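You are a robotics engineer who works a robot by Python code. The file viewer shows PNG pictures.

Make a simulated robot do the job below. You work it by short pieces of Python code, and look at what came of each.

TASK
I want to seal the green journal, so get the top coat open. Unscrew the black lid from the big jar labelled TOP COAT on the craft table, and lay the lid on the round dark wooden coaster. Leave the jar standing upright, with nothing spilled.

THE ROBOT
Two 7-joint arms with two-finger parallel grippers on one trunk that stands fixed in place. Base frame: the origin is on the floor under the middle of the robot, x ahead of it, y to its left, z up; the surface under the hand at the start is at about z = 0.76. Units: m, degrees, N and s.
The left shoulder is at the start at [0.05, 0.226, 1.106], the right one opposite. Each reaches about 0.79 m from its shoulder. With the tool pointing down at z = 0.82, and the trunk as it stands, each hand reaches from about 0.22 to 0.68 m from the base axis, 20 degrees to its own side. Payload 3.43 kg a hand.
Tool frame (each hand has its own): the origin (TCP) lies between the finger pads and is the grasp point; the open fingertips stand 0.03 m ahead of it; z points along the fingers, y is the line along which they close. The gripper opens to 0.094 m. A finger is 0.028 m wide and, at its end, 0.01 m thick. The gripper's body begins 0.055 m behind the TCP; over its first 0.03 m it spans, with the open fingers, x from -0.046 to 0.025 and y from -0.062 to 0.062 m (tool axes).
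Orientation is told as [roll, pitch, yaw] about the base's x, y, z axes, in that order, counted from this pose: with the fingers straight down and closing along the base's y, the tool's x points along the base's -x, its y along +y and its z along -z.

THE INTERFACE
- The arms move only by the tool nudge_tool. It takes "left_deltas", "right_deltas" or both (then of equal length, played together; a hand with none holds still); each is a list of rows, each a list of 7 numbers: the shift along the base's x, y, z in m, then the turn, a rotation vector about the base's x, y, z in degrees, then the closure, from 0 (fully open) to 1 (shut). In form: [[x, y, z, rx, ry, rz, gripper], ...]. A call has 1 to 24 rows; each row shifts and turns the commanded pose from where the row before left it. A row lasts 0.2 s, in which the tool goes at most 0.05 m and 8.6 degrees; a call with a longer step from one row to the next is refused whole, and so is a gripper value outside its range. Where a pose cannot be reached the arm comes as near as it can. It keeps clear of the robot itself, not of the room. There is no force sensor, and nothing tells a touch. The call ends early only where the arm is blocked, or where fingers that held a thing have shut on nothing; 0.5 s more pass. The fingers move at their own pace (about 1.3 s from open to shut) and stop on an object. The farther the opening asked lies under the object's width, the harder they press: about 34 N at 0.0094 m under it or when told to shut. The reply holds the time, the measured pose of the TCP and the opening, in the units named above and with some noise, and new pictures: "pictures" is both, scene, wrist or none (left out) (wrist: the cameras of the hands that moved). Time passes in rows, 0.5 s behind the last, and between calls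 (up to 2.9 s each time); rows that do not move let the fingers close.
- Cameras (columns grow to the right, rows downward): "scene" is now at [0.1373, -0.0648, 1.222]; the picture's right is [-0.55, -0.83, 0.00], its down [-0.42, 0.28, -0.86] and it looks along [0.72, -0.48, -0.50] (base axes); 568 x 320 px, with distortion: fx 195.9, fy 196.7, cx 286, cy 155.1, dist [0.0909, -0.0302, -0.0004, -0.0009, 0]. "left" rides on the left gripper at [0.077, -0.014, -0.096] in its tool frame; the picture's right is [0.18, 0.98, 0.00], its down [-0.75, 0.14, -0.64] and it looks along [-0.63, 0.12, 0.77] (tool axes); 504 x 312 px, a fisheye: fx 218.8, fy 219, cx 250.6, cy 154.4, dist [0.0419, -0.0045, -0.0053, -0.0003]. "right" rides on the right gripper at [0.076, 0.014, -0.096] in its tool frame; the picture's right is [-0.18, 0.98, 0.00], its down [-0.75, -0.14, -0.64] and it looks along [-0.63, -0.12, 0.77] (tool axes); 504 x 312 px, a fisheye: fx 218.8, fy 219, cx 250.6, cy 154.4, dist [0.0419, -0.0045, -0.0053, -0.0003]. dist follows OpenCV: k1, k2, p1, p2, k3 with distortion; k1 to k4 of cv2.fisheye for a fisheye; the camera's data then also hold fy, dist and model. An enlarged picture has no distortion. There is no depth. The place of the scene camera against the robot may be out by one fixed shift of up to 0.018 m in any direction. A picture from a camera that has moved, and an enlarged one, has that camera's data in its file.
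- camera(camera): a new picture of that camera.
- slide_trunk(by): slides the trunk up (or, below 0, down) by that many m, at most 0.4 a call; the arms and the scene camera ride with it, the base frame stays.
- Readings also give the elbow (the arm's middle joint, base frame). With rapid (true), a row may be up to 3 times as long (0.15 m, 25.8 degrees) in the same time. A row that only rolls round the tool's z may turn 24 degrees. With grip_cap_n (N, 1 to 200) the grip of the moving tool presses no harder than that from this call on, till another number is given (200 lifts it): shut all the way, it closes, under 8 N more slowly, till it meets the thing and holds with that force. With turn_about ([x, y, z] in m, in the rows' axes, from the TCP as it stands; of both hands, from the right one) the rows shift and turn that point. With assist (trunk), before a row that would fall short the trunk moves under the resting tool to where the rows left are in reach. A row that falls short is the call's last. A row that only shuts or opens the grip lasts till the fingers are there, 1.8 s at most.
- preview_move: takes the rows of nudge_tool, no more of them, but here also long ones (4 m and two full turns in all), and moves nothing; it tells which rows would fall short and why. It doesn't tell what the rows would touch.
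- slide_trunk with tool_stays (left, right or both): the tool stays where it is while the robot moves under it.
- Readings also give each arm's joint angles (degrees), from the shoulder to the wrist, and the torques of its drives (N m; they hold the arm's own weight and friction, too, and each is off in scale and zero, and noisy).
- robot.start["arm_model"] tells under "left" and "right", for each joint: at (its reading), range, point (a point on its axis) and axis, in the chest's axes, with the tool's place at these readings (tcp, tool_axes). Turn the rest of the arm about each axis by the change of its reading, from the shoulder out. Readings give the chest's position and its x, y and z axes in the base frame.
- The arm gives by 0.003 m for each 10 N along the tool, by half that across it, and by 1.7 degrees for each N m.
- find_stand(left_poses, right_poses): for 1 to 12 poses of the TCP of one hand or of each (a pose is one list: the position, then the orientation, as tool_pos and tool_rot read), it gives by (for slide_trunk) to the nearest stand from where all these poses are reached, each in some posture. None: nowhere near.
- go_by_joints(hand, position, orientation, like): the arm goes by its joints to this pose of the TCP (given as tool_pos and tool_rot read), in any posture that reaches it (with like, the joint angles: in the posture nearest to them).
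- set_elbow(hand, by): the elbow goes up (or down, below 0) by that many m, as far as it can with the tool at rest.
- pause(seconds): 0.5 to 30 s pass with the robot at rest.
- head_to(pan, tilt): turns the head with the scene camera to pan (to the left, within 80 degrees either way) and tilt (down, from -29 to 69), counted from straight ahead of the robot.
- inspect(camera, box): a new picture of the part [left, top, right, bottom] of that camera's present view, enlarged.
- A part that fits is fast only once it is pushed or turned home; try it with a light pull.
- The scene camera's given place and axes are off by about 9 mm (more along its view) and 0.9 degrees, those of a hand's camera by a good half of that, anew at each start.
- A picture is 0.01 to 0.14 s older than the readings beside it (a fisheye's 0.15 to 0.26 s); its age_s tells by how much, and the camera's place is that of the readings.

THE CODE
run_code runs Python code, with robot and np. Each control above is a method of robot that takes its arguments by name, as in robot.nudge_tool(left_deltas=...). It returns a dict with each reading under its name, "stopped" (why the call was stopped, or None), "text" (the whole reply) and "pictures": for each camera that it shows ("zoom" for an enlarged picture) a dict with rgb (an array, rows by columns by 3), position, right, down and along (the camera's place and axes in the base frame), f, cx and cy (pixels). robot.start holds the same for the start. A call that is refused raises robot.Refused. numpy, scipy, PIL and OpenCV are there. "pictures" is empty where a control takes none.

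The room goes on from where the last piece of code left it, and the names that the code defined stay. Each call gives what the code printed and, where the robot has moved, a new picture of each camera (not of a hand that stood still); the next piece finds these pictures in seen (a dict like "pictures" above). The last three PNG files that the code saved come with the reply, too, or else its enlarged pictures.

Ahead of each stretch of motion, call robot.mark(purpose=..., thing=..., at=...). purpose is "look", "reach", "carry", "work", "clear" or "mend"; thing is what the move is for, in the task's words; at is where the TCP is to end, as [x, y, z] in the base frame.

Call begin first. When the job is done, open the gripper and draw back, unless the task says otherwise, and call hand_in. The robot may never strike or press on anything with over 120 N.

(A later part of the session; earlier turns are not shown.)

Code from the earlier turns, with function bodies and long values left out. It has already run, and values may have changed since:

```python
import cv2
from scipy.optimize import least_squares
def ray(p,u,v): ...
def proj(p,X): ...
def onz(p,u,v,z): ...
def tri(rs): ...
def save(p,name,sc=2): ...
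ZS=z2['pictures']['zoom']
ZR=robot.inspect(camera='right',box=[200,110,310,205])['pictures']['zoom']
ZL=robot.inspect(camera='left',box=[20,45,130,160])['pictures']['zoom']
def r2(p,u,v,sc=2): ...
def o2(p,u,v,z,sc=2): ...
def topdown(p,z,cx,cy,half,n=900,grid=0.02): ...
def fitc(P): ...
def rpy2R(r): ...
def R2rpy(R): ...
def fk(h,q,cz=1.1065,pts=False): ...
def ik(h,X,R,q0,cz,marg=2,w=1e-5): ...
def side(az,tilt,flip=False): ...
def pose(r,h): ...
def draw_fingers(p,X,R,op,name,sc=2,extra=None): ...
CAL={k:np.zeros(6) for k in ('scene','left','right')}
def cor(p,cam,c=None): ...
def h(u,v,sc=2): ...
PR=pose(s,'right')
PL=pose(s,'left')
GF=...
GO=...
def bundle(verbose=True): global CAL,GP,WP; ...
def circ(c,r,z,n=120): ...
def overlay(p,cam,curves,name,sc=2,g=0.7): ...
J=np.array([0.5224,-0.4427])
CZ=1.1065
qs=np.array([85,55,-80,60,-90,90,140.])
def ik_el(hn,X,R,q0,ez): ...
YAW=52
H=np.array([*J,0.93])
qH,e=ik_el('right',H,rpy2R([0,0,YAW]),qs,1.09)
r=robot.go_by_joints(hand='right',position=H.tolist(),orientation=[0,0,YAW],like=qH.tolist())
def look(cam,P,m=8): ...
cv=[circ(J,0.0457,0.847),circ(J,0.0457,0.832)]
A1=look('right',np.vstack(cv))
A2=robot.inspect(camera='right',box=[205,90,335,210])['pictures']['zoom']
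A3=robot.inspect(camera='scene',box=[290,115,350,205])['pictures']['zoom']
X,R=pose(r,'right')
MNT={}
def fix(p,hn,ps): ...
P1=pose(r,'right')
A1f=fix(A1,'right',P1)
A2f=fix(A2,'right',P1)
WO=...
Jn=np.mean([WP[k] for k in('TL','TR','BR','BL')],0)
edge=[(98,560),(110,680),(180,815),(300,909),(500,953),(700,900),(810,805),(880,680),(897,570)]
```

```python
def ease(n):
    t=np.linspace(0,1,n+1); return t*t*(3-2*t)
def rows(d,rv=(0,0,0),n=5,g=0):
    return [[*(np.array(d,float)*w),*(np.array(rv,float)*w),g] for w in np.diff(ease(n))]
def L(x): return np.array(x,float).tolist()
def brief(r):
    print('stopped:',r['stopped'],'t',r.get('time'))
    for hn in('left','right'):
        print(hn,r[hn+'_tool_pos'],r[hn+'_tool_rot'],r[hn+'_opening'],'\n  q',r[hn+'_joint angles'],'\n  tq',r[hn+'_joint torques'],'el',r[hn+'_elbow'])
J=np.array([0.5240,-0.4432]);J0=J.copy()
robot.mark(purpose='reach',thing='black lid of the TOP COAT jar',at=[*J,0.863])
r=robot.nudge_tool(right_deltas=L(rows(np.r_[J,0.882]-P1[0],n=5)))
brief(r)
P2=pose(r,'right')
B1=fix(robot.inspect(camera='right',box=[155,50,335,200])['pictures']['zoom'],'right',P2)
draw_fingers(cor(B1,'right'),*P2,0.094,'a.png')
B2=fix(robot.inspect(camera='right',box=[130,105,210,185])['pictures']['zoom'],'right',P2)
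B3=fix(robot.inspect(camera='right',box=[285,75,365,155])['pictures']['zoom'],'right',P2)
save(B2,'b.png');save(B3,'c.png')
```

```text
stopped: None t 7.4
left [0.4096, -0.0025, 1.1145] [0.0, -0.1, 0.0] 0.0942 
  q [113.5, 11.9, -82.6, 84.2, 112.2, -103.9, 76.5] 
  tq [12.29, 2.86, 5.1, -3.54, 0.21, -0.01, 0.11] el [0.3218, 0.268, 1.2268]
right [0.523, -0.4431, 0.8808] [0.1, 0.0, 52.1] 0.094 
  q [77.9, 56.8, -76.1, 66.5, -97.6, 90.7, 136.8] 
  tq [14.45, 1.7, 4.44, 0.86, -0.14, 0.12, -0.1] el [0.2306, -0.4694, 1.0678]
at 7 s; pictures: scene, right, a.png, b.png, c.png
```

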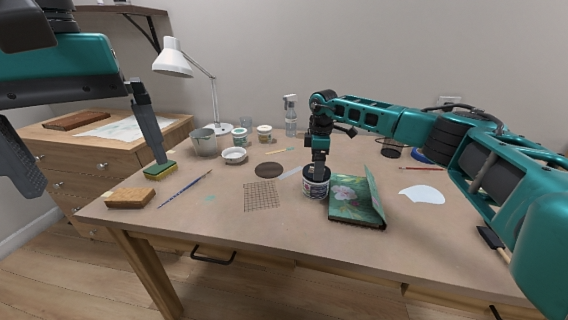

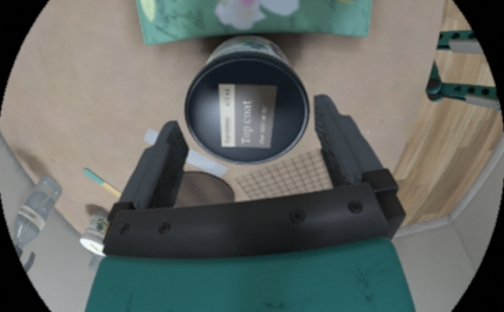

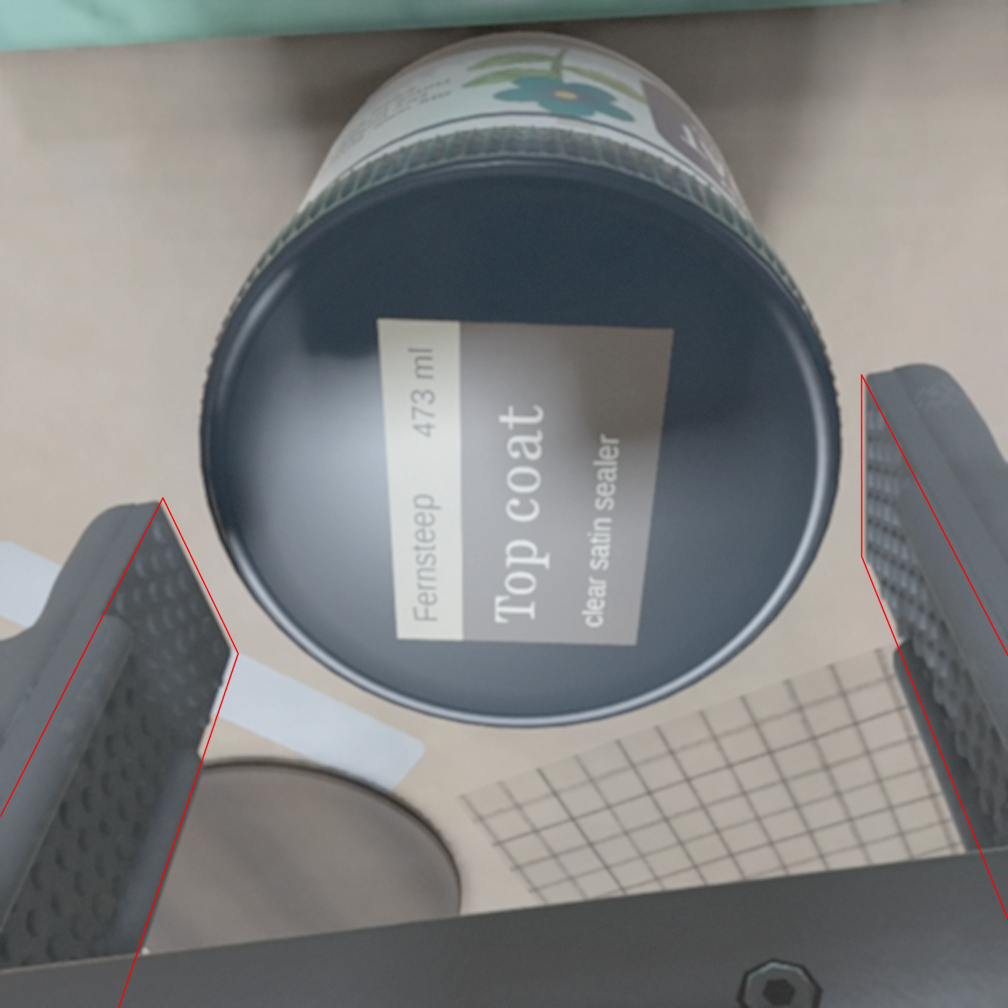

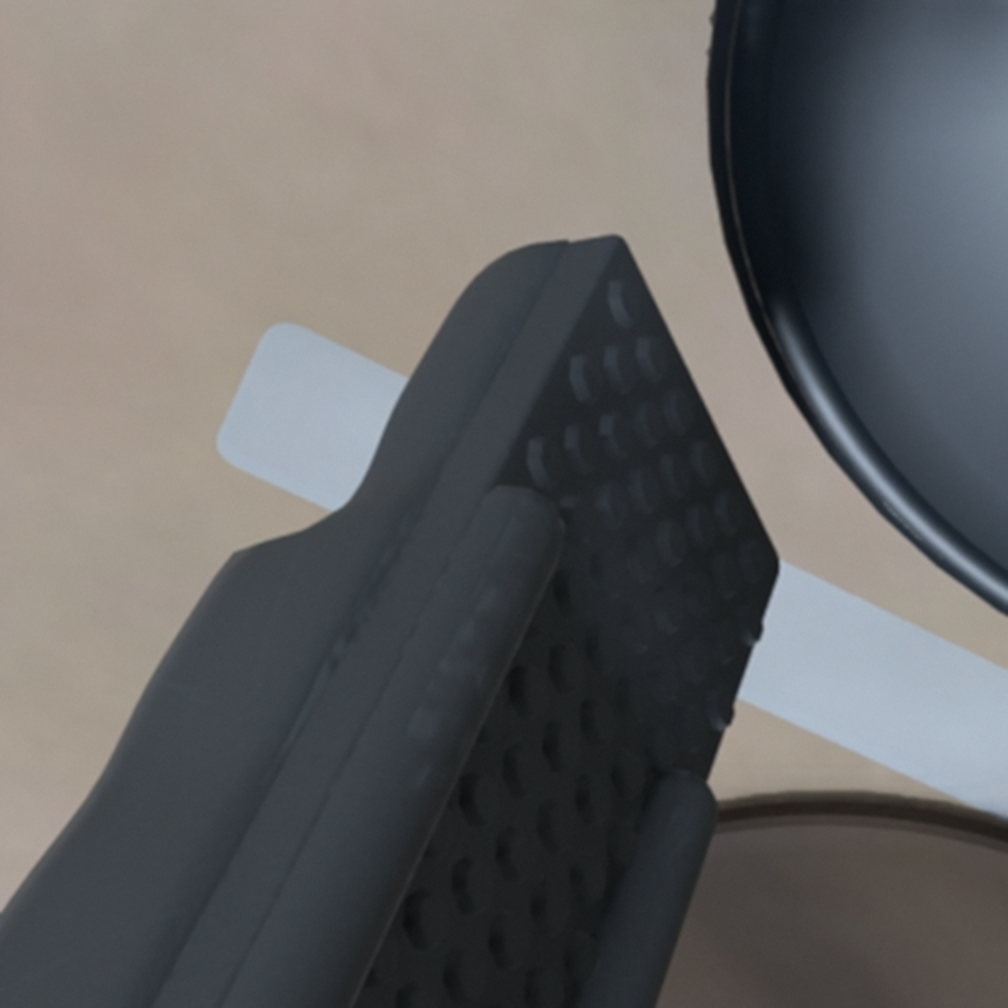

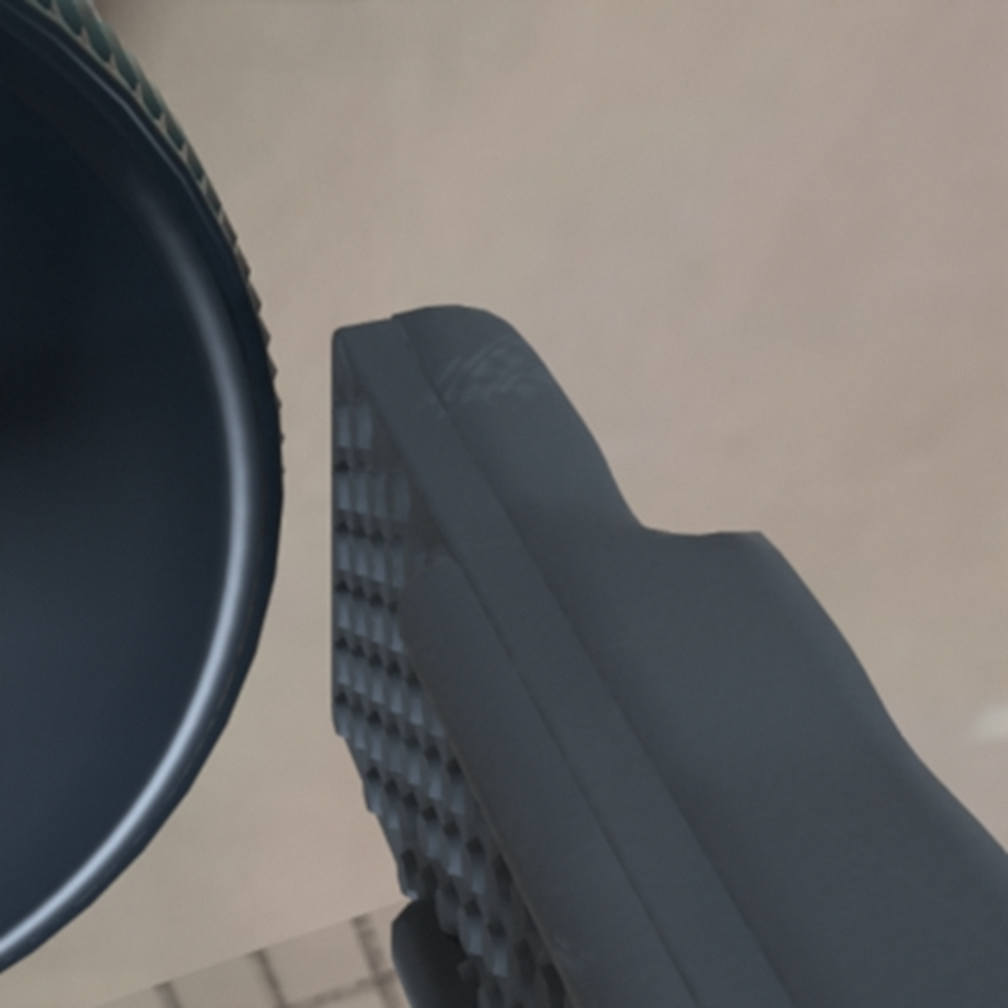

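```python
WO+=[('right',B1,'TL',h(397,638)),('right',B1,'TR',h(377,318)),('right',B1,'BR',h(674,329)),('right',B1,'BL',h(636,645)),('right',B1,'gridE',h(460,796)),('right',B1,'tape1',h(427,745))]
bundle()
Jn=np.mean([WP[k] for k in('TL','TR','BR','BL')],0);print(Jn,P2[1].T@(Jn-P2[0]))
def tool(P,X): return P[1].T@(np.array(X)-P[0])
for z in (0.843,0.845,0.847):
    a=tool(P2,o2(cor(B2,'right'),762,335,z)); b=tool(P2,o2(cor(B3,'right'),283,490,z)); print(z,a,b,(a[1]+b[1])/2,b[1]-a[1])
zt=P2[0][2]-0.03
print(tool(P2,o2(cor(B2,'right'),690,373,zt)),tool(P2,o2(cor(B3,'right'),332,520,zt)))
print(tool(P2,np.mean([o2(cor(B1,'right'),*q,Jn[2]) for q in ((397,638),(377,318),(674,329),(636,645))],0)))
```

```text
scene [-2.404  -2.0598 -2.7135] [-0.8423  0.1799 -0.3693]
left [-2.1589  1.0466  4.5515] [ 0.3826 -0.0435  0.6579]
right [ 3.1321  1.014  -6.0338] [ 0.3064 -0.385   0.2798]
{'f': array([0.0143, 0.0479, 0.0301]), 'b': array([-0.0131,  0.0478,  0.0301]), 'so': array([ 0.0239,  0.0398, -0.0639]), 'si': array([ 0.0237,  0.022 , -0.0638]), 'bc': array([ 0.023 ,  0.0476, -0.0548])}
BL [ 0.5307 -0.4121  0.8446]
BR [ 0.4901 -0.445   0.8446]
TL [ 0.5555 -0.4418  0.844 ]
TR [ 0.5144 -0.4751  0.8442]
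gridE [ 0.6565 -0.3567  0.7522]
gridN [ 0.5255 -0.3031  0.7558]
gridW [ 0.5686 -0.1972  0.7548]
spot [ 0.5705 -0.3874  0.754 ]
tape1 [ 0.6451 -0.3771  0.7521]
wspot [ 0.4878 -0.342   0.7546]
[0.4 0.2 0.6 4.4 0.5 0.6 0.2 0.5 0.4 0.6 0.6 1.2 1.3 1.5 0.5 0.5 1.3 0.7
 0.4 0.2 0.2 0.7 0.1 0.6 0.2 0.3 1.4 1.1 0.1 0.3 0.6 0.4 0.2 0.1 0.5 0.1
 0.1 0.2 0.5 1.1 0.2 0.5 0.2 0.8 1.4 0.3 1.  0.9 0.9 0.5 0.6 0.5 0.3 0.6
 0.7 0.8 5.2 3.9 3.2 5.8 3.7 4.5 2.3 1.7 1.9 2.  3.2 1.5]
[ 0.5227 -0.4435  0.8443] [ 0.0005 -0.      0.0365]
0.843 [ 0.001  -0.0455  0.0377] [-0.0003  0.0465  0.0379] 0.0005054471689861575 0.09198220240553089
0.845 [ 0.0022 -0.0446  0.0357] [0.0009 0.0461 0.0359] 0.0007684832282836701 0.09064880161188489
0.847 [ 0.0033 -0.0436  0.0337] [0.002  0.0457 0.0339] 0.0010315192875811827 0.08931540081823888
[ 0.0036 -0.0477  0.0299] [0.0015 0.0479 0.0301]
[0.0012 0.0004 0.0365]
at 7 s; pictures: none, as the robot has not moved
```

```python
c=robot.camera(camera='right');print(c['text'])
B1b_=robot.inspect(camera='right',box=[155,50,335,200])['pictures']['zoom']
print({a:b for a,b in B1b_.items() if a!='rgb'});print({a:b for a,b in B1.items() if a!='rgb'});print(seen['right']['position'],seen['right']['along'])
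def corners(p,qs,sc=2):
    g=cv2.cvtColor(p['rgb'],cv2.COLOR_RGB2GRAY); c=np.array([h(*q,sc) for q in qs],np.float32).reshape(-1,1,2)
    return cv2.cornerSubPix(g,c,(5,5),(-1,-1),(3,40,0.01))[:,0]
q4=((397,638),(377,318),(674,329),(636,645))
print(corners(B1,q4));print(corners(B1b_,q4))
S2=robot.inspect(camera='scene',box=[295,150,340,200])['pictures']['zoom']
print(S2['position'],A3['position'],ZS['position'])
draw_fingers(cor(S2,'scene'),*P2,0.094,'b.png',extra=[np.array([WP[k] for k in('TL','TR','BR','BL','TL')])])
save(B1b_,'a.png')
```

```text
taken
{'position': array([ 0.4648, -0.4945,  0.9772]), 'right': array([-0.6635,  0.7481, -0.0013]), 'down': array([0.5735, 0.5097, 0.6413]), 'along': array([ 0.4804,  0.4249, -0.7673]), 'f': 539.4, 'cx': 269.4, 'cy': 338.4, 'age_s': 0.233}
{'position': array([ 0.464 , -0.4947,  0.9757]), 'right': array([-0.663 ,  0.7486,  0.0014]), 'down': array([0.5734, 0.5066, 0.6439]), 'along': array([ 0.4813,  0.4278, -0.7652]), 'f': 539.4, 'cx': 269.4, 'cy': 338.4, 'age_s': 0.233}
[ 0.4648 -0.4945  0.9772] [ 0.4804  0.4249 -0.7673]
[[198.329  318.6459]
 [188.3754 159.1859]
 [336.302  164.1017]
 [317.3673 321.8371]]
[[198.3442 318.6298]
 [188.3967 159.1691]
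 [336.3917 164.16  ]
 [317.3345 321.7941]]
[ 0.1373 -0.0649  1.22  ] [ 0.1373 -0.0648  1.22  ] [ 0.1373 -0.0648  1.222 ]
at 7 s; pictures: b.png, a.png
```

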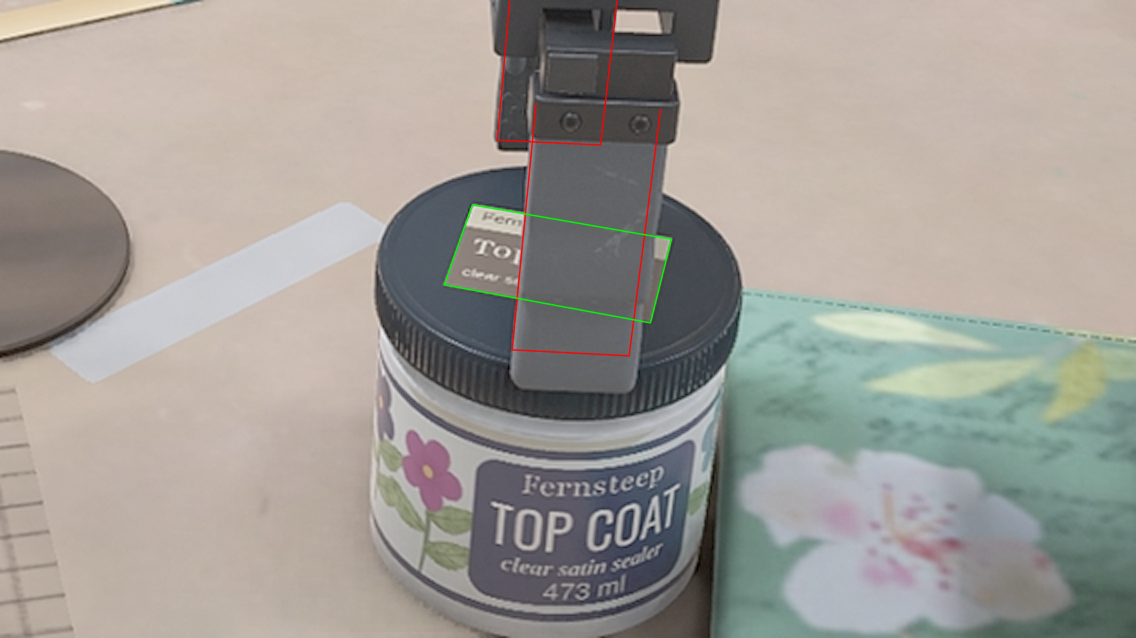

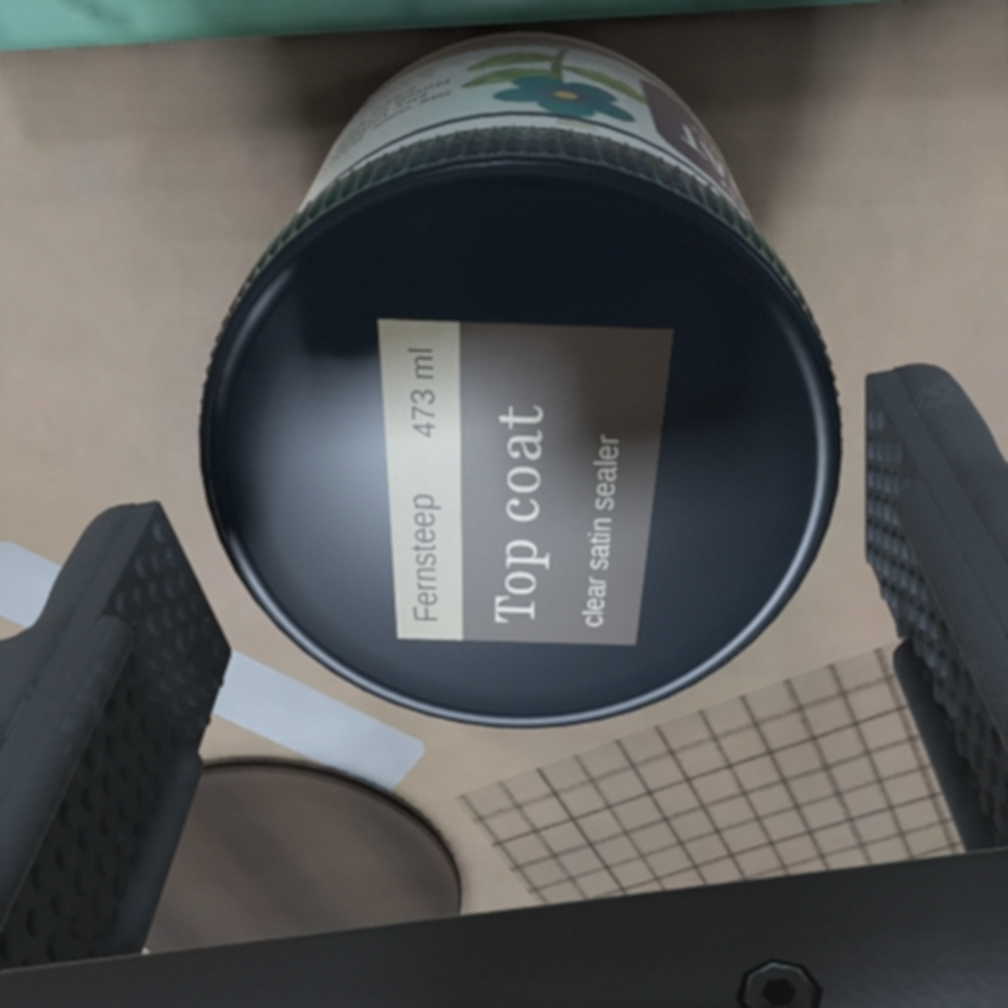

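```python
def vid(o): return (o[0],)+tuple(np.round(o[1]['position'],4))
def camdir(p,uv):
    o,d=ray(p,*uv); Rc=np.c_[p['right'],p['down'],p['along']]; return o,Rc,Rc.T@d
def bundle(verbose=True):
    global CAL,WP,GP,VO
    names=sorted({o[2] for o in WO}); gn=list(GF); vs=sorted({vid(o) for o in WO})
    W0=[tri([ray(cor(o[1],o[0]),*o[3]) for o in WO if o[2]==n])[0] for n in names]
    x0=np.r_[np.zeros(18),np.ravel([GF[g] for g in gn]),np.ravel(W0),np.zeros(6*len(vs))]
    i1=18+3*len(gn);i2=i1+3*len(names)
    go=[(cam,camdir(p,uv),P,k,sg) for cam,p,P,k,sg,uv in GO]; wo=[(o[0],camdir(o[1],o[3]),o[2],vid(o)) for o in WO]
    def un(x): return dict(zip(('scene','left','right'),x[:18].reshape(3,6))),dict(zip(gn,x[18:i1].reshape(-1,3))),dict(zip(names,x[i1:i2].reshape(-1,3))),dict(zip(vs,x[i2:].reshape(-1,6)))
    def er(cd,c,X,fl):
        o,Rc,d=cd; v=Rc.T@(X-o)-c[:3]; d=d+np.cross(c[3:],d); Ln=np.linalg.norm(v)
        return np.cross(d,v/Ln)/np.hypot(0.0012,fl/Ln)
    def f(x):
        c,g,w,v=un(x); r=[c['scene'][:3]/0.007,c['scene'][3:]/0.01]
        for k in('left','right'): r+=[c[k][:3]/0.0035,c[k][3:]/0.006]
        for k in gn: r.append((g[k]-GF[k])/(0.0007 if k in 'fb' else 0.01))
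        for k in vs: r+=[v[k][:3]/0.0008,v[k][3:]/0.0015]
        for cam,cd,(X,R),k,sg in go: r.append(er(cd,c[cam],X+R@(g[k]*[1,sg,1]),0.001 if cam=='scene' else 0.0002))
        for cam,cd,k,vi in wo: r.append(er(cd,c[cam]+v[vi],w[k],0.0001 if len(k)==2 else 0.0005))
        return np.concatenate(r)
    r=least_squares(f,x0,loss='soft_l1',f_scale=2,x_scale=0.001,max_nfev=30); CAL,GP,WP,VO=un(r.x)
    if verbose:
        for k in CAL: print(k,CAL[k][:3]*1000,np.degrees(CAL[k][3:]))
        print(GP)
        for k in WP: print(k,WP[k])
        for k in VO: print(k[0],k[3],VO[k][:3]*1000,np.degrees(VO[k][3:]))
        print(np.linalg.norm(r.fun[i1+6*len(vs):].reshape(-1,3),axis=1).round(1))
GO=[g for g in GO if not(g[0]=='right' and g[3]=='b' and g[4]==1)]
bundle()
Jn=np.mean([WP[k] for k in('TL','TR','BR','BL')],0);print(Jn)
LW=(np.linalg.norm(WP['TL']-WP['TR'])+np.linalg.norm(WP['BL']-WP['BR']))/2;LH=(np.linalg.norm(WP['TL']-WP['BL'])+np.linalg.norm(WP['TR']-WP['BR']))/2;print(LW,LH)
for z in (0.842,0.844,0.846,0.848):
    Q=np.array([o2(cor(B1,'right'),*q,z) for q in q4])
    a=tool(P2,o2(cor(B2,'right'),762,335,z)); b=tool(P2,o2(cor(B3,'right'),283,490,z))
    print(z,tool(P2,Q.mean(0)),np.linalg.norm(Q-np.roll(Q,-1,0),axis=1),a[1],b[1])
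print(tool(P2,o2(cor(B2,'right'),690,373,zt)),tool(P2,o2(cor(B3,'right'),332,520,zt)))
```

```text
scene [-0.4505 -0.5639 -0.6984] [-0.5592  0.0195 -0.2933]
left [-1.6964  0.5643  5.8326] [ 0.1156 -0.3103  0.5783]
right [ 3.0543  0.5339 -4.5016] [ 0.0468 -0.3665  0.2963]
{'f': array([0.0138, 0.0474, 0.0299]), 'b': array([-0.0134,  0.0474,  0.0301]), 'so': array([ 0.0239,  0.0393, -0.0632]), 'si': array([ 0.0237,  0.0217, -0.063 ]), 'bc': array([ 0.0228,  0.0471, -0.054 ])}
BL [ 0.5317 -0.4121  0.846 ]
BR [ 0.491  -0.4448  0.8459]
TL [ 0.556  -0.4417  0.8455]
TR [ 0.5151 -0.4747  0.8458]
gridE [ 0.6567 -0.3568  0.7545]
gridN [ 0.5269 -0.3036  0.7569]
gridW [ 0.5704 -0.1981  0.7552]
spot [ 0.5717 -0.3875  0.7558]
tape1 [ 0.6457 -0.3771  0.7545]
wspot [ 0.4895 -0.3422  0.7557]
left 1.2111 [ 0.2924 -0.3169  0.2074] [0.0358 0.0368 0.0174]
right 1.1609 [0.0767 0.1422 0.0872] [-0.0039  0.0166  0.0107]
right 1.0252 [ 0.1443 -1.3191  0.4265] [ 0.0206  0.0395 -0.0239]
right 0.9757 [-0.4498  1.5648 -1.1788] [-0.037  -0.0734  0.024 ]
scene 1.222 [-0.0673  0.153   0.0201] [-0.0234 -0.0108  0.0009]
[0.5 0.4 0.3 0.3 0.4 0.2 0.4 0.4 0.5 0.4 0.4 0.6 0.6 0.4 0.  0.5 0.3 0.2
 0.2 0.  0.3 0.1 0.2 0.1 0.3 0.7 0.5 0.2 0.5 0.4 0.2 0.2 0.3 0.5 0.3 0.4
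 0.4 0.5 0.9 0.  0.3 0.3 0.8 0.8 0.3 0.6 0.5 0.5 1.  0.9 0.4 0.4 0.7 0.4
 0.4 0.4 0.4 0.8 1.1 0.7 0.4 0.5 0.4 0.6 0.6 1.2 0.5]
[ 0.5234 -0.4433  0.8458]
0.05236201606199525 0.0383655701643616
0.842 [-0.0007 -0.      0.0388] [0.0528 0.0388 0.0527 0.0387] -0.045689635038377883 0.04622046530123787
0.844 [0.0005 0.0002 0.0368] [0.052  0.0382 0.052  0.0381] -0.04475644491724596 0.04581663168766223
0.846 [0.0016 0.0005 0.0348] [0.0512 0.0376 0.0512 0.0376] -0.043823254796114035 0.04541279807408658
0.848 [0.0028 0.0008 0.0328] [0.0505 0.0371 0.0504 0.037 ] -0.042890064674982104 0.045008964460510906
[ 0.003  -0.0473  0.0299] [0.001  0.0474 0.0301]
at 7 s; pictures: none, as the robot has not moved
```

```python
J=np.array([0.5235,-0.4431]);J0=J.copy()
robot.mark(purpose='reach',thing='black lid of the TOP COAT jar',at=[*J,0.8595])
r=robot.nudge_tool(right_deltas=L(rows([-0.0001,0.0001,-0.0222],n=5)))
brief(r)
P3=pose(r,'right')
C1=fix(robot.inspect(camera='right',box=[150,55,340,215])['pictures']['zoom'],'right',P3)
save(C1,'a.png')
save(robot.inspect(camera='scene',box=[295,150,340,200])['pictures']['zoom'],'b.png')
```

```text
stopped: None t 8.7
left [0.4097, -0.0025, 1.1145] [0.0, 0.0, 0.0] 0.0942 
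  q [113.5, 11.9, -82.6, 84.2, 112.2, -103.9, 76.5] 
  tq [12.25, 2.92, 5.06, -3.45, 0.2, -0.03, 0.13] el [0.3218, 0.268, 1.2268]
right [0.5233, -0.4439, 0.858] [0.1, 0.0, 52.1] 0.094 
  q [75.5, 56.3, -76.5, 65.9, -97.8, 88.0, 136.6] 
  tq [14.15, 1.76, 4.41, 0.84, -0.13, 0.13, -0.09] el [0.2312, -0.4676, 1.064]
at 9 s; pictures: scene, right, a.png, b.png
```

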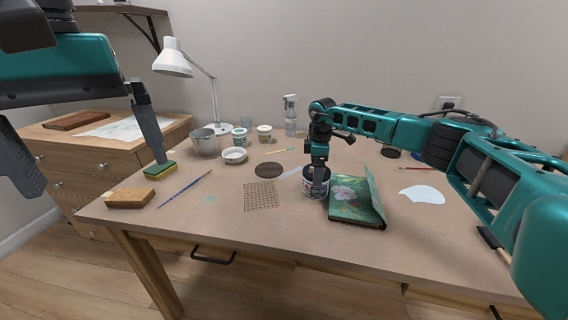

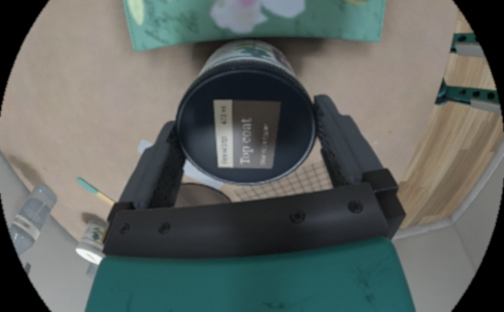

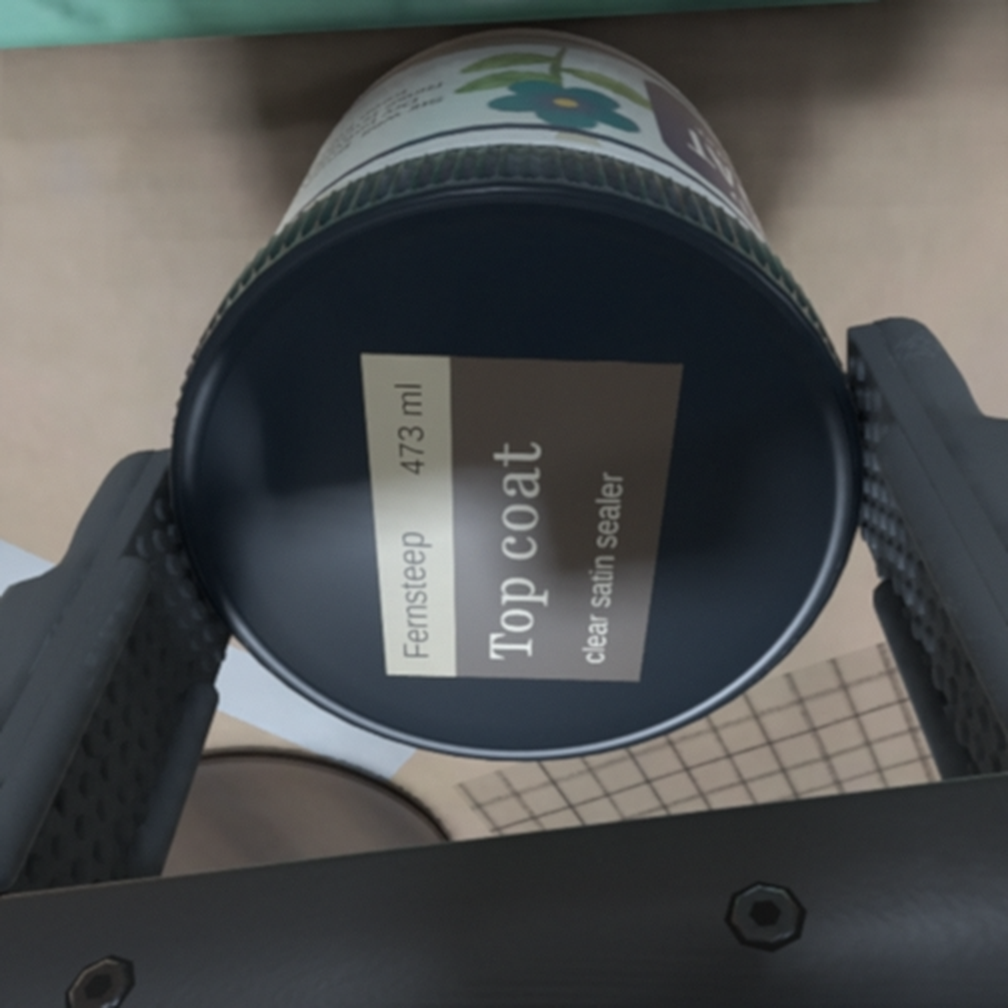

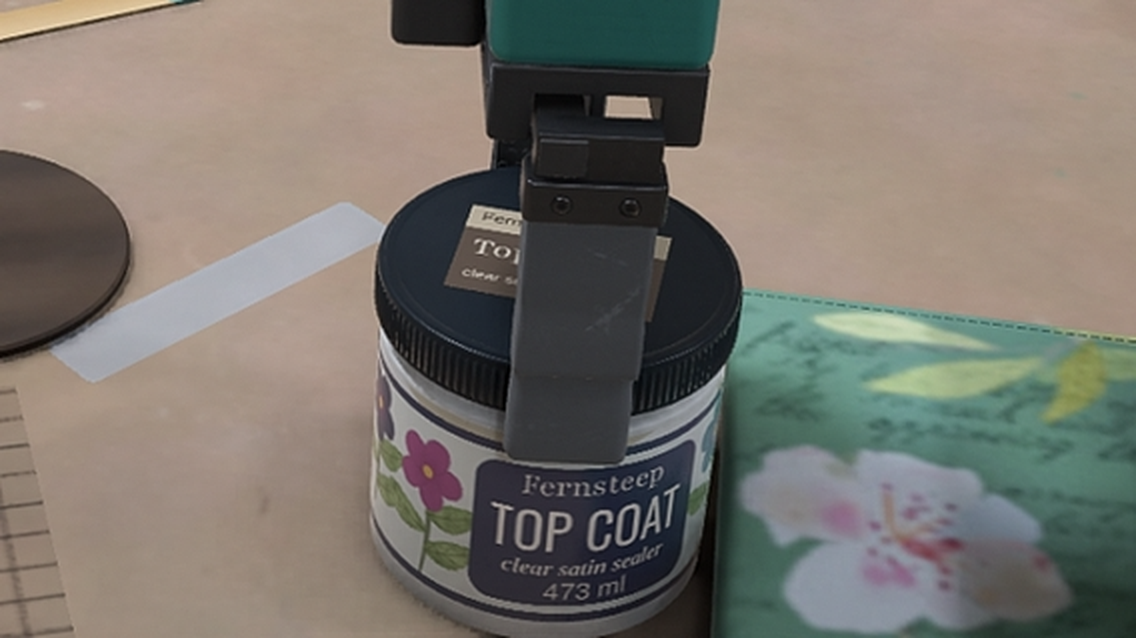

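```python
r=robot.nudge_tool(right_deltas=[[0,0,0,0,0,0,1]])
brief(r)
W=np.array([0.48,-0.29]);AZ=-58;RL=side(AZ,0);XL=np.r_[W,0.848]-0.014*RL[:,2]
qL,e=ik_el('left',XL,RL,np.array([55,-10,-97,60,110,24,130.]),0.935);print(qL.round(1),e,XL,R2rpy(RL))
q_=np.array(r['left_joint angles'])
for t in np.linspace(0,1,11):
    X,R,P=fk('left',q_+(qL-q_)*t,CZ,True); print(round(t,1),X,R[:,2],R[:,0],P[3])
print(np.abs(rpy2R(R2rpy(RL))-RL).max(),np.abs(rpy2R([0,90,AZ+180])-RL).max())
```

```text
stopped: None t 9.8
left [0.4096, -0.0025, 1.1145] [0.0, -0.1, 0.0] 0.0942 
  q [113.5, 11.9, -82.6, 84.2, 112.2, -103.9, 76.5] 
  tq [12.21, 2.95, 5.05, -3.56, 0.21, -0.04, 0.11] el [0.3218, 0.268, 1.2268]
right [0.5232, -0.4438, 0.858] [0.1, 0.0, 52.1] 0.0918 
  q [75.5, 56.3, -76.5, 65.9, -97.8, 88.0, 136.6] 
  tq [14.36, 2.16, 4.35, 0.8, -0.11, 0.17, -0.09] el [0.2312, -0.4676, 1.064]
solution.py:74: UserWarning: Gimbal lock detected. Setting third angle to zero since it is not possible to uniquely determine all angles.
[ 54.9 -10.1 -95.7  60.5 111.   23.9 130.2] 5.293791615131841e-10 [ 0.4726 -0.2781  0.848 ] [-122.   90.    0.]
0.0 [ 0.4095 -0.0023  1.1163] [ 0.0004  0.0023 -1.    ] [-1.      0.0002 -0.0004] [0.3254 0.2689 1.229 ]
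0.1 [ 0.4225 -0.0516  1.0763] [-0.0528 -0.1935 -0.9797] [-0.9914 -0.1076  0.0746] [0.338  0.2573 1.2003]
0.2 [ 0.4327 -0.099   1.0409] [-0.0897 -0.3797 -0.9208] [-0.9602 -0.2127  0.1813] [0.3471 0.2455 1.1702]
0.3 [ 0.4415 -0.143   1.0098] [-0.1026 -0.5489 -0.8296] [-0.9005 -0.3031  0.3119] [0.3526 0.2338 1.1391]
0.4 [ 0.4495 -0.1824  0.9824] [-0.0866 -0.6942 -0.7145] [-0.8103 -0.3682  0.456 ] [0.3545 0.2221 1.1076]
0.5 [ 0.4571 -0.216   0.9576] [-0.0398 -0.8102 -0.5847] [-0.6919 -0.3999  0.6012] [0.3526 0.2104 1.0761]
0.6 [ 0.4643 -0.243   0.9347] [ 0.0366 -0.8925 -0.4495] [-0.5518 -0.3931  0.7355] [0.347  0.1987 1.0451]
0.7 [ 0.4703 -0.2629  0.9126] [ 0.1386 -0.9381 -0.3173] [-0.4002 -0.3461  0.8486] [0.3379 0.1871 1.0151]
0.8 [ 0.4744 -0.2753  0.891 ] [ 0.2601 -0.9456 -0.1951] [-0.2491 -0.261   0.9326] [0.3253 0.1755 0.9864]
0.9 [ 0.4755 -0.2803  0.8695] [ 0.3934 -0.9151 -0.0883] [-0.1117 -0.1429  0.9834] [0.3095 0.164  0.9596]
1.0 [ 0.4726 -0.2781  0.848 ] [ 0.5299 -0.848  -0.    ] [0. 0. 1.] [0.2908 0.1526 0.935 ]
3.3306690738754696e-16 3.3306690738754696e-16
at 10 s; pictures: scene
```

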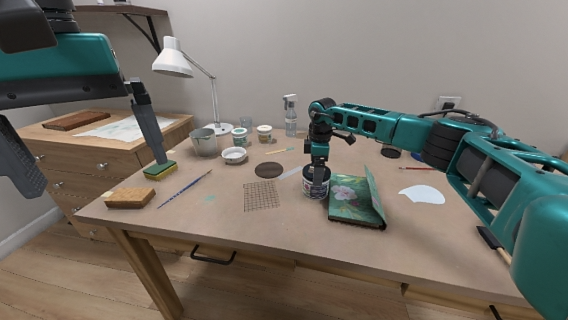

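```python
import warnings;warnings.filterwarnings('ignore')
robot.mark(purpose='reach',thing='TOP COAT jar (to hold its body)',at=XL.tolist())
r=robot.go_by_joints(hand='left',position=XL.tolist(),orientation=[-122,90,0],like=qL.tolist())
brief(r);PLh=pose(r,'left');print(PLh[1])
def bez(Ps,n):
    out=[]
    for t in ease(n):
        Q=np.array(Ps,float)
        while len(Q)>1: Q=(1-t)*Q[:-1]+t*Q[1:]
        out.append(Q[0])
    return np.array(out)
if r['stopped'] is None and np.linalg.norm(PLh[0]-XL)<0.004 and np.abs(PLh[1]-RL).max()<0.03:
    CR=np.array([0.5235,-0.4431,0.859]); zl=RL[:,2]
    E=np.r_[W,0.920]+0.034*zl
    path=bez([CR,CR+[0,0.003,0.055],np.r_[W,0.920]+0.115*zl,E],14)
    robot.mark(purpose='carry',thing='TOP COAT jar, into the left hand',at=[*W,0.92])
    r=robot.nudge_tool(right_deltas=L([[*d,0,0,0,1] for d in np.diff(path,axis=0)]))
    CR=E;brief(r)
```

```text
stopped: None t 13.2
left [0.4722, -0.2789, 0.848] [-93.2, 89.9, 28.6] 0.0942 
  q [51.5, -10.0, -90.2, 60.5, 107.8, 20.4, 127.1] 
  tq [10.78, -3.09, 4.25, 2.08, -0.03, 0.54, 0.09] el [0.2807, 0.1518, 0.9193]
right [0.5232, -0.4438, 0.858] [0.1, 0.0, 52.1] 0.0918 
  q [75.4, 56.3, -76.5, 65.8, -97.9, 87.8, 136.6] 
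  tq [14.5, 1.73, 4.49, 0.51, -0.15, 0.2, -0.07] el [0.2304, -0.4664, 1.0653]
[[-0.0015 -0.8499  0.527 ]
 [-0.0008 -0.527  -0.8499]
 [ 1.     -0.0017  0.0001]]
stopped: None t 16.3
left [0.4723, -0.2789, 0.8477] [-55.3, 89.9, 66.5] 0.0942 
  q [51.5, -9.9, -90.2, 60.6, 107.9, 20.3, 127.0] 
  tq [11.25, -3.51, 4.42, 1.94, -0.08, 0.62, 0.09] el [0.2779, 0.1556, 0.9207]
right [0.4987, -0.319, 0.9201] [0.1, 0.0, 52.1] 0.0918 
  q [79.5, 54.1, -74.1, 88.2, -96.4, 97.1, 160.8] 
  tq [15.32, 1.0, 6.08, 0.68, -0.06, 0.2, -0.11] el [0.2416, -0.4603, 1.0753]
at 16 s; pictures: scene, right, left
```

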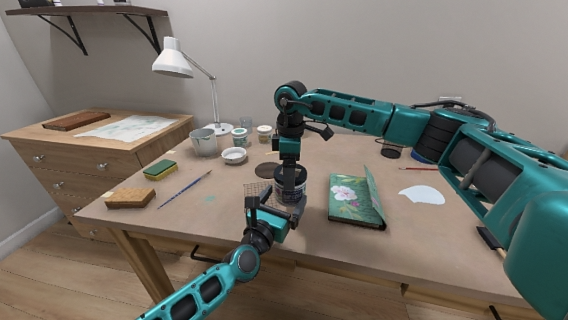

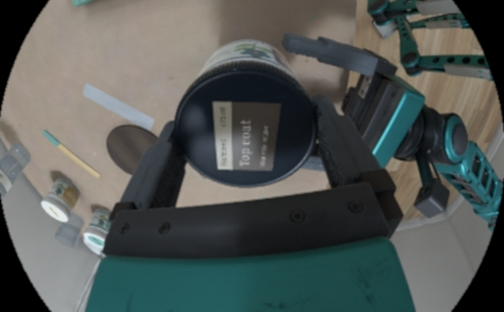

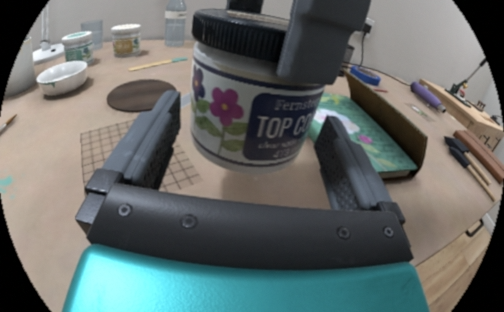

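```python
PLh=pose(r,'left');P4=pose(r,'right')
D1=fix(robot.inspect(camera='left',box=[160,5,350,190])['pictures']['zoom'],'left',PLh)
c=P4[0];zb=c[2]-0.015-0.09
overlay(D1,'left',[circ(c,0.046,zb+0.088),circ(c,0.046,zb+0.074),circ(c,0.045,zb+0.06),circ(c,0.045,zb+0.033),circ(c,0.045,zb+0.006)],'a.png')
print(tool(PLh,c))
D2=fix(robot.inspect(camera='right',box=[180,15,350,185])['pictures']['zoom'],'right',P4)
draw_fingers(cor(D2,'right'),*PLh,0.094,'b.png',extra=[circ(c,0.045,zb+0.006)])
```

```text
[ 0.0724 -0.0014  0.0479]
at 16 s; pictures: a.png, b.png
```

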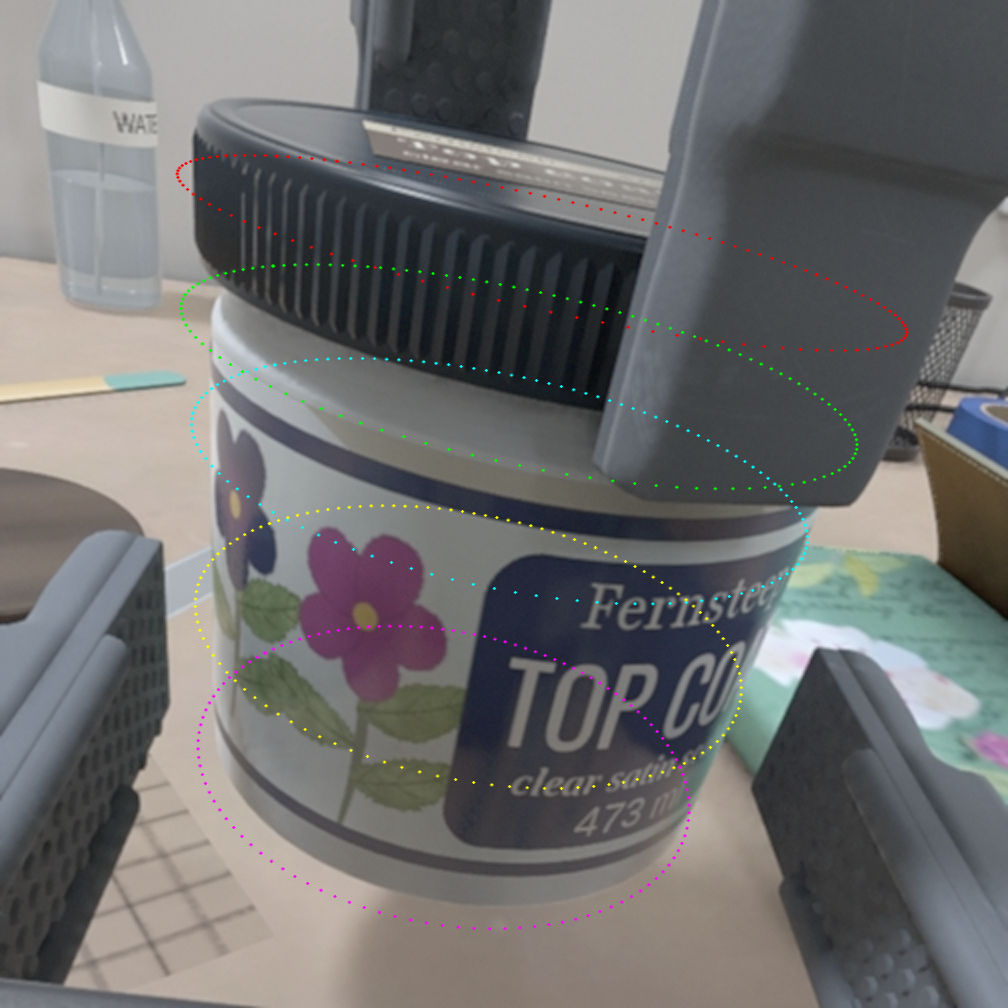

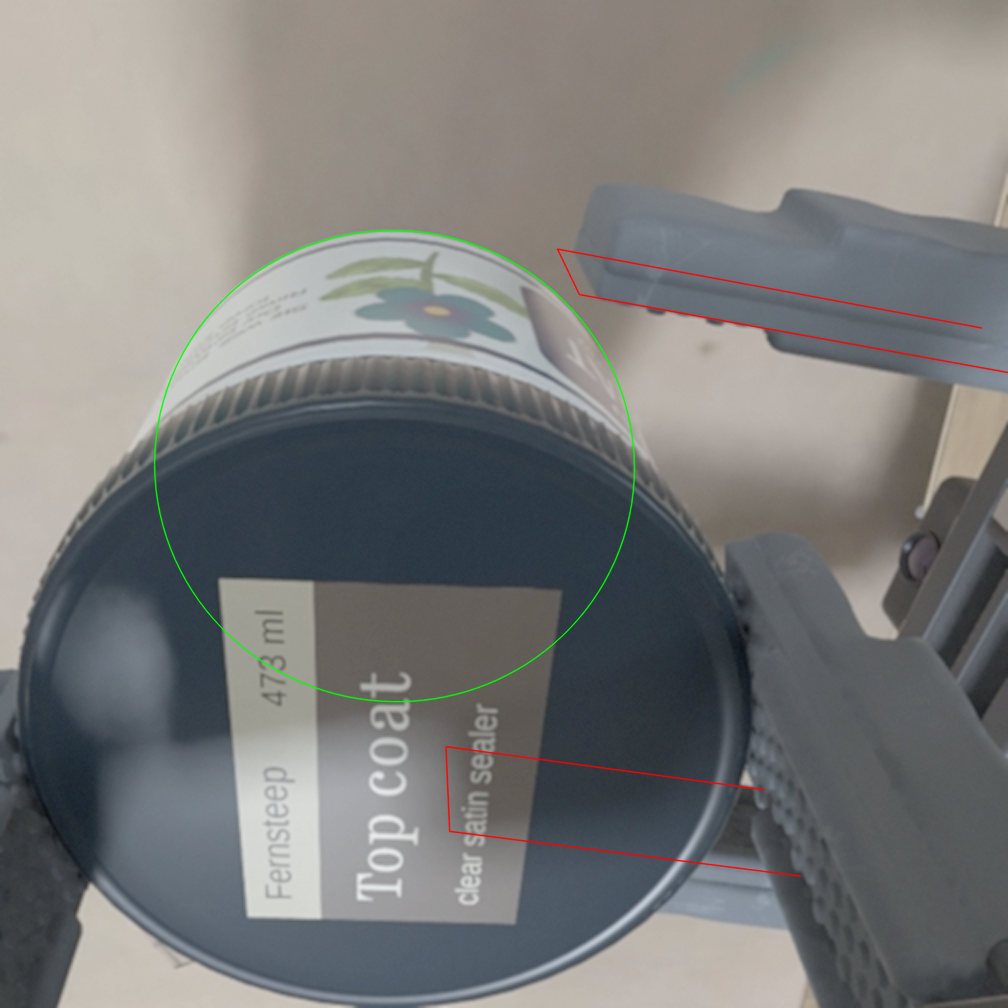

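```python
def tray(p,hn,P,u,v,sc=2):
    o,d=r2(cor(p,hn),u,v,sc); return tool(P,o),P[1].T@d
def sil(o,d,c,ax):
    n=np.cross(d,ax); n/=np.linalg.norm(n); return abs((c-o)@n)
def cdist(o,d,c,ax,rad):
    e1=np.cross(ax,[0.3,0.5,0.8]);e1/=np.linalg.norm(e1);e2=np.cross(ax,e1);a=np.linspace(0,2*np.pi,3000)
    P=c+rad*(np.outer(np.cos(a),e1)+np.outer(np.sin(a),e2)); return np.linalg.norm(np.cross(P-o,d),axis=1).min()
T=lambda q:tray(D1,'left',PLh,*q)
bs=[T(q) for q in [(211,330),(213,500),(216,700),(817,510),(760,642),(696,785)]];ls=[T(q) for q in [(192,150),(195,240)]]
lb=[T(q) for q in [(240,303),(300,332),(400,367),(500,392),(600,409)]];lt=[T(q) for q in [(240,98),(350,110),(560,150),(650,173)]]
def f(x,tilt=True):
    ax=np.array([1,x[5],x[6]]);ax/=np.linalg.norm(ax);c=x[:3]
    return np.r_[[sil(*q,c,ax)-x[3] for q in bs],[sil(*q,c,ax)-0.046 for q in ls],[cdist(*q,c,ax,0.0455) for q in lb],[cdist(*q,c+ax*x[4],ax,0.044) for q in lt],0.02*x[5:7]]
ft=least_squares(f,[0.046,0,0.05,0.045,0.016,0,0],x_scale=0.001,diff_step=1e-4);print(ft.x,ft.fun*1000)
for q in [(162,543),(820,649)]:
    o,d=T(q);print(o+d*(0.03-o[2])/d[2])
```

```text
[ 0.0469 -0.0001  0.0503  0.0438  0.015  -0.0005 -0.0013] [ 0.1989  0.0555 -0.2695  0.3543  0.1451 -0.4843  0.0435 -0.1408  0.2618
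  0.1687  0.082   0.1016  0.3896  0.1443  0.0302  0.0344  0.1951 -0.01
 -0.0263]
[ 0.0133 -0.0476  0.03  ]
[0.0135 0.0482 0.03  ]
at 16 s; pictures: none, as the robot has not moved
```

```python
d=-0.037*PLh[1][:,2]+0.0003*PLh[1][:,1]+[0,0,-0.003]
robot.mark(purpose='carry',thing='TOP COAT jar, into the left hand',at=(CR+d).tolist())
r=robot.nudge_tool(right_deltas=L(rows(d,n=6,g=1)));CR=CR+d;brief(r)
if r['stopped'] is None and np.linalg.norm(np.array(r['right_tool_pos'])-CR)<0.003:
    robot.mark(purpose='reach',thing='TOP COAT jar (to hold its body)',at=XL.tolist())
    r=robot.nudge_tool(left_deltas=[[0,0,0,0,0,0,1]]);brief(r)
PLh=pose(r,'left');P5=pose(r,'right')
E1=fix(robot.inspect(camera='left',box=[140,0,370,215])['pictures']['zoom'],'left',PLh);save(E1,'a.png')
save(robot.inspect(camera='scene',box=[225,110,335,245])['pictures']['zoom'],'b.png')
```

```text
stopped: None t 18.0
left [0.4723, -0.2788, 0.8477] [-53.8, 90.0, 68.0] 0.0942 
  q [51.5, -9.9, -90.2, 60.6, 107.9, 20.3, 127.0] 
  tq [11.25, -3.62, 4.24, 1.83, -0.1, 0.62, 0.11] el [0.2779, 0.1556, 0.9207]
right [0.4779, -0.2875, 0.9172] [0.1, 0.0, 52.1] 0.0918 
  q [78.5, 53.9, -73.9, 95.4, -96.1, 97.3, 168.0] 
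  tq [14.94, 0.68, 5.88, 0.88, -0.24, 0.08, -0.06] el [0.2436, -0.4601, 1.0706]
stopped: None t 19.1
left [0.4728, -0.2771, 0.8463] [-43.7, 89.8, 77.9] 0.0901 
  q [51.4, -10.0, -90.1, 60.5, 107.8, 20.2, 127.0] 
  tq [10.88, -3.2, 4.67, 1.18, -0.07, 0.73, 0.17] el [0.2799, 0.155, 0.9213]
right [0.4782, -0.2877, 0.9172] [0.0, -0.2, 52.1] 0.0918 
  q [78.5, 54.0, -73.9, 95.4, -96.1, 97.1, 168.0] 
  tq [15.1, 2.11, 5.81, 0.54, -0.34, 0.48, -0.1] el [0.2395, -0.4616, 1.0717]
at 19 s; pictures: scene, right, left, a.png, b.png
```

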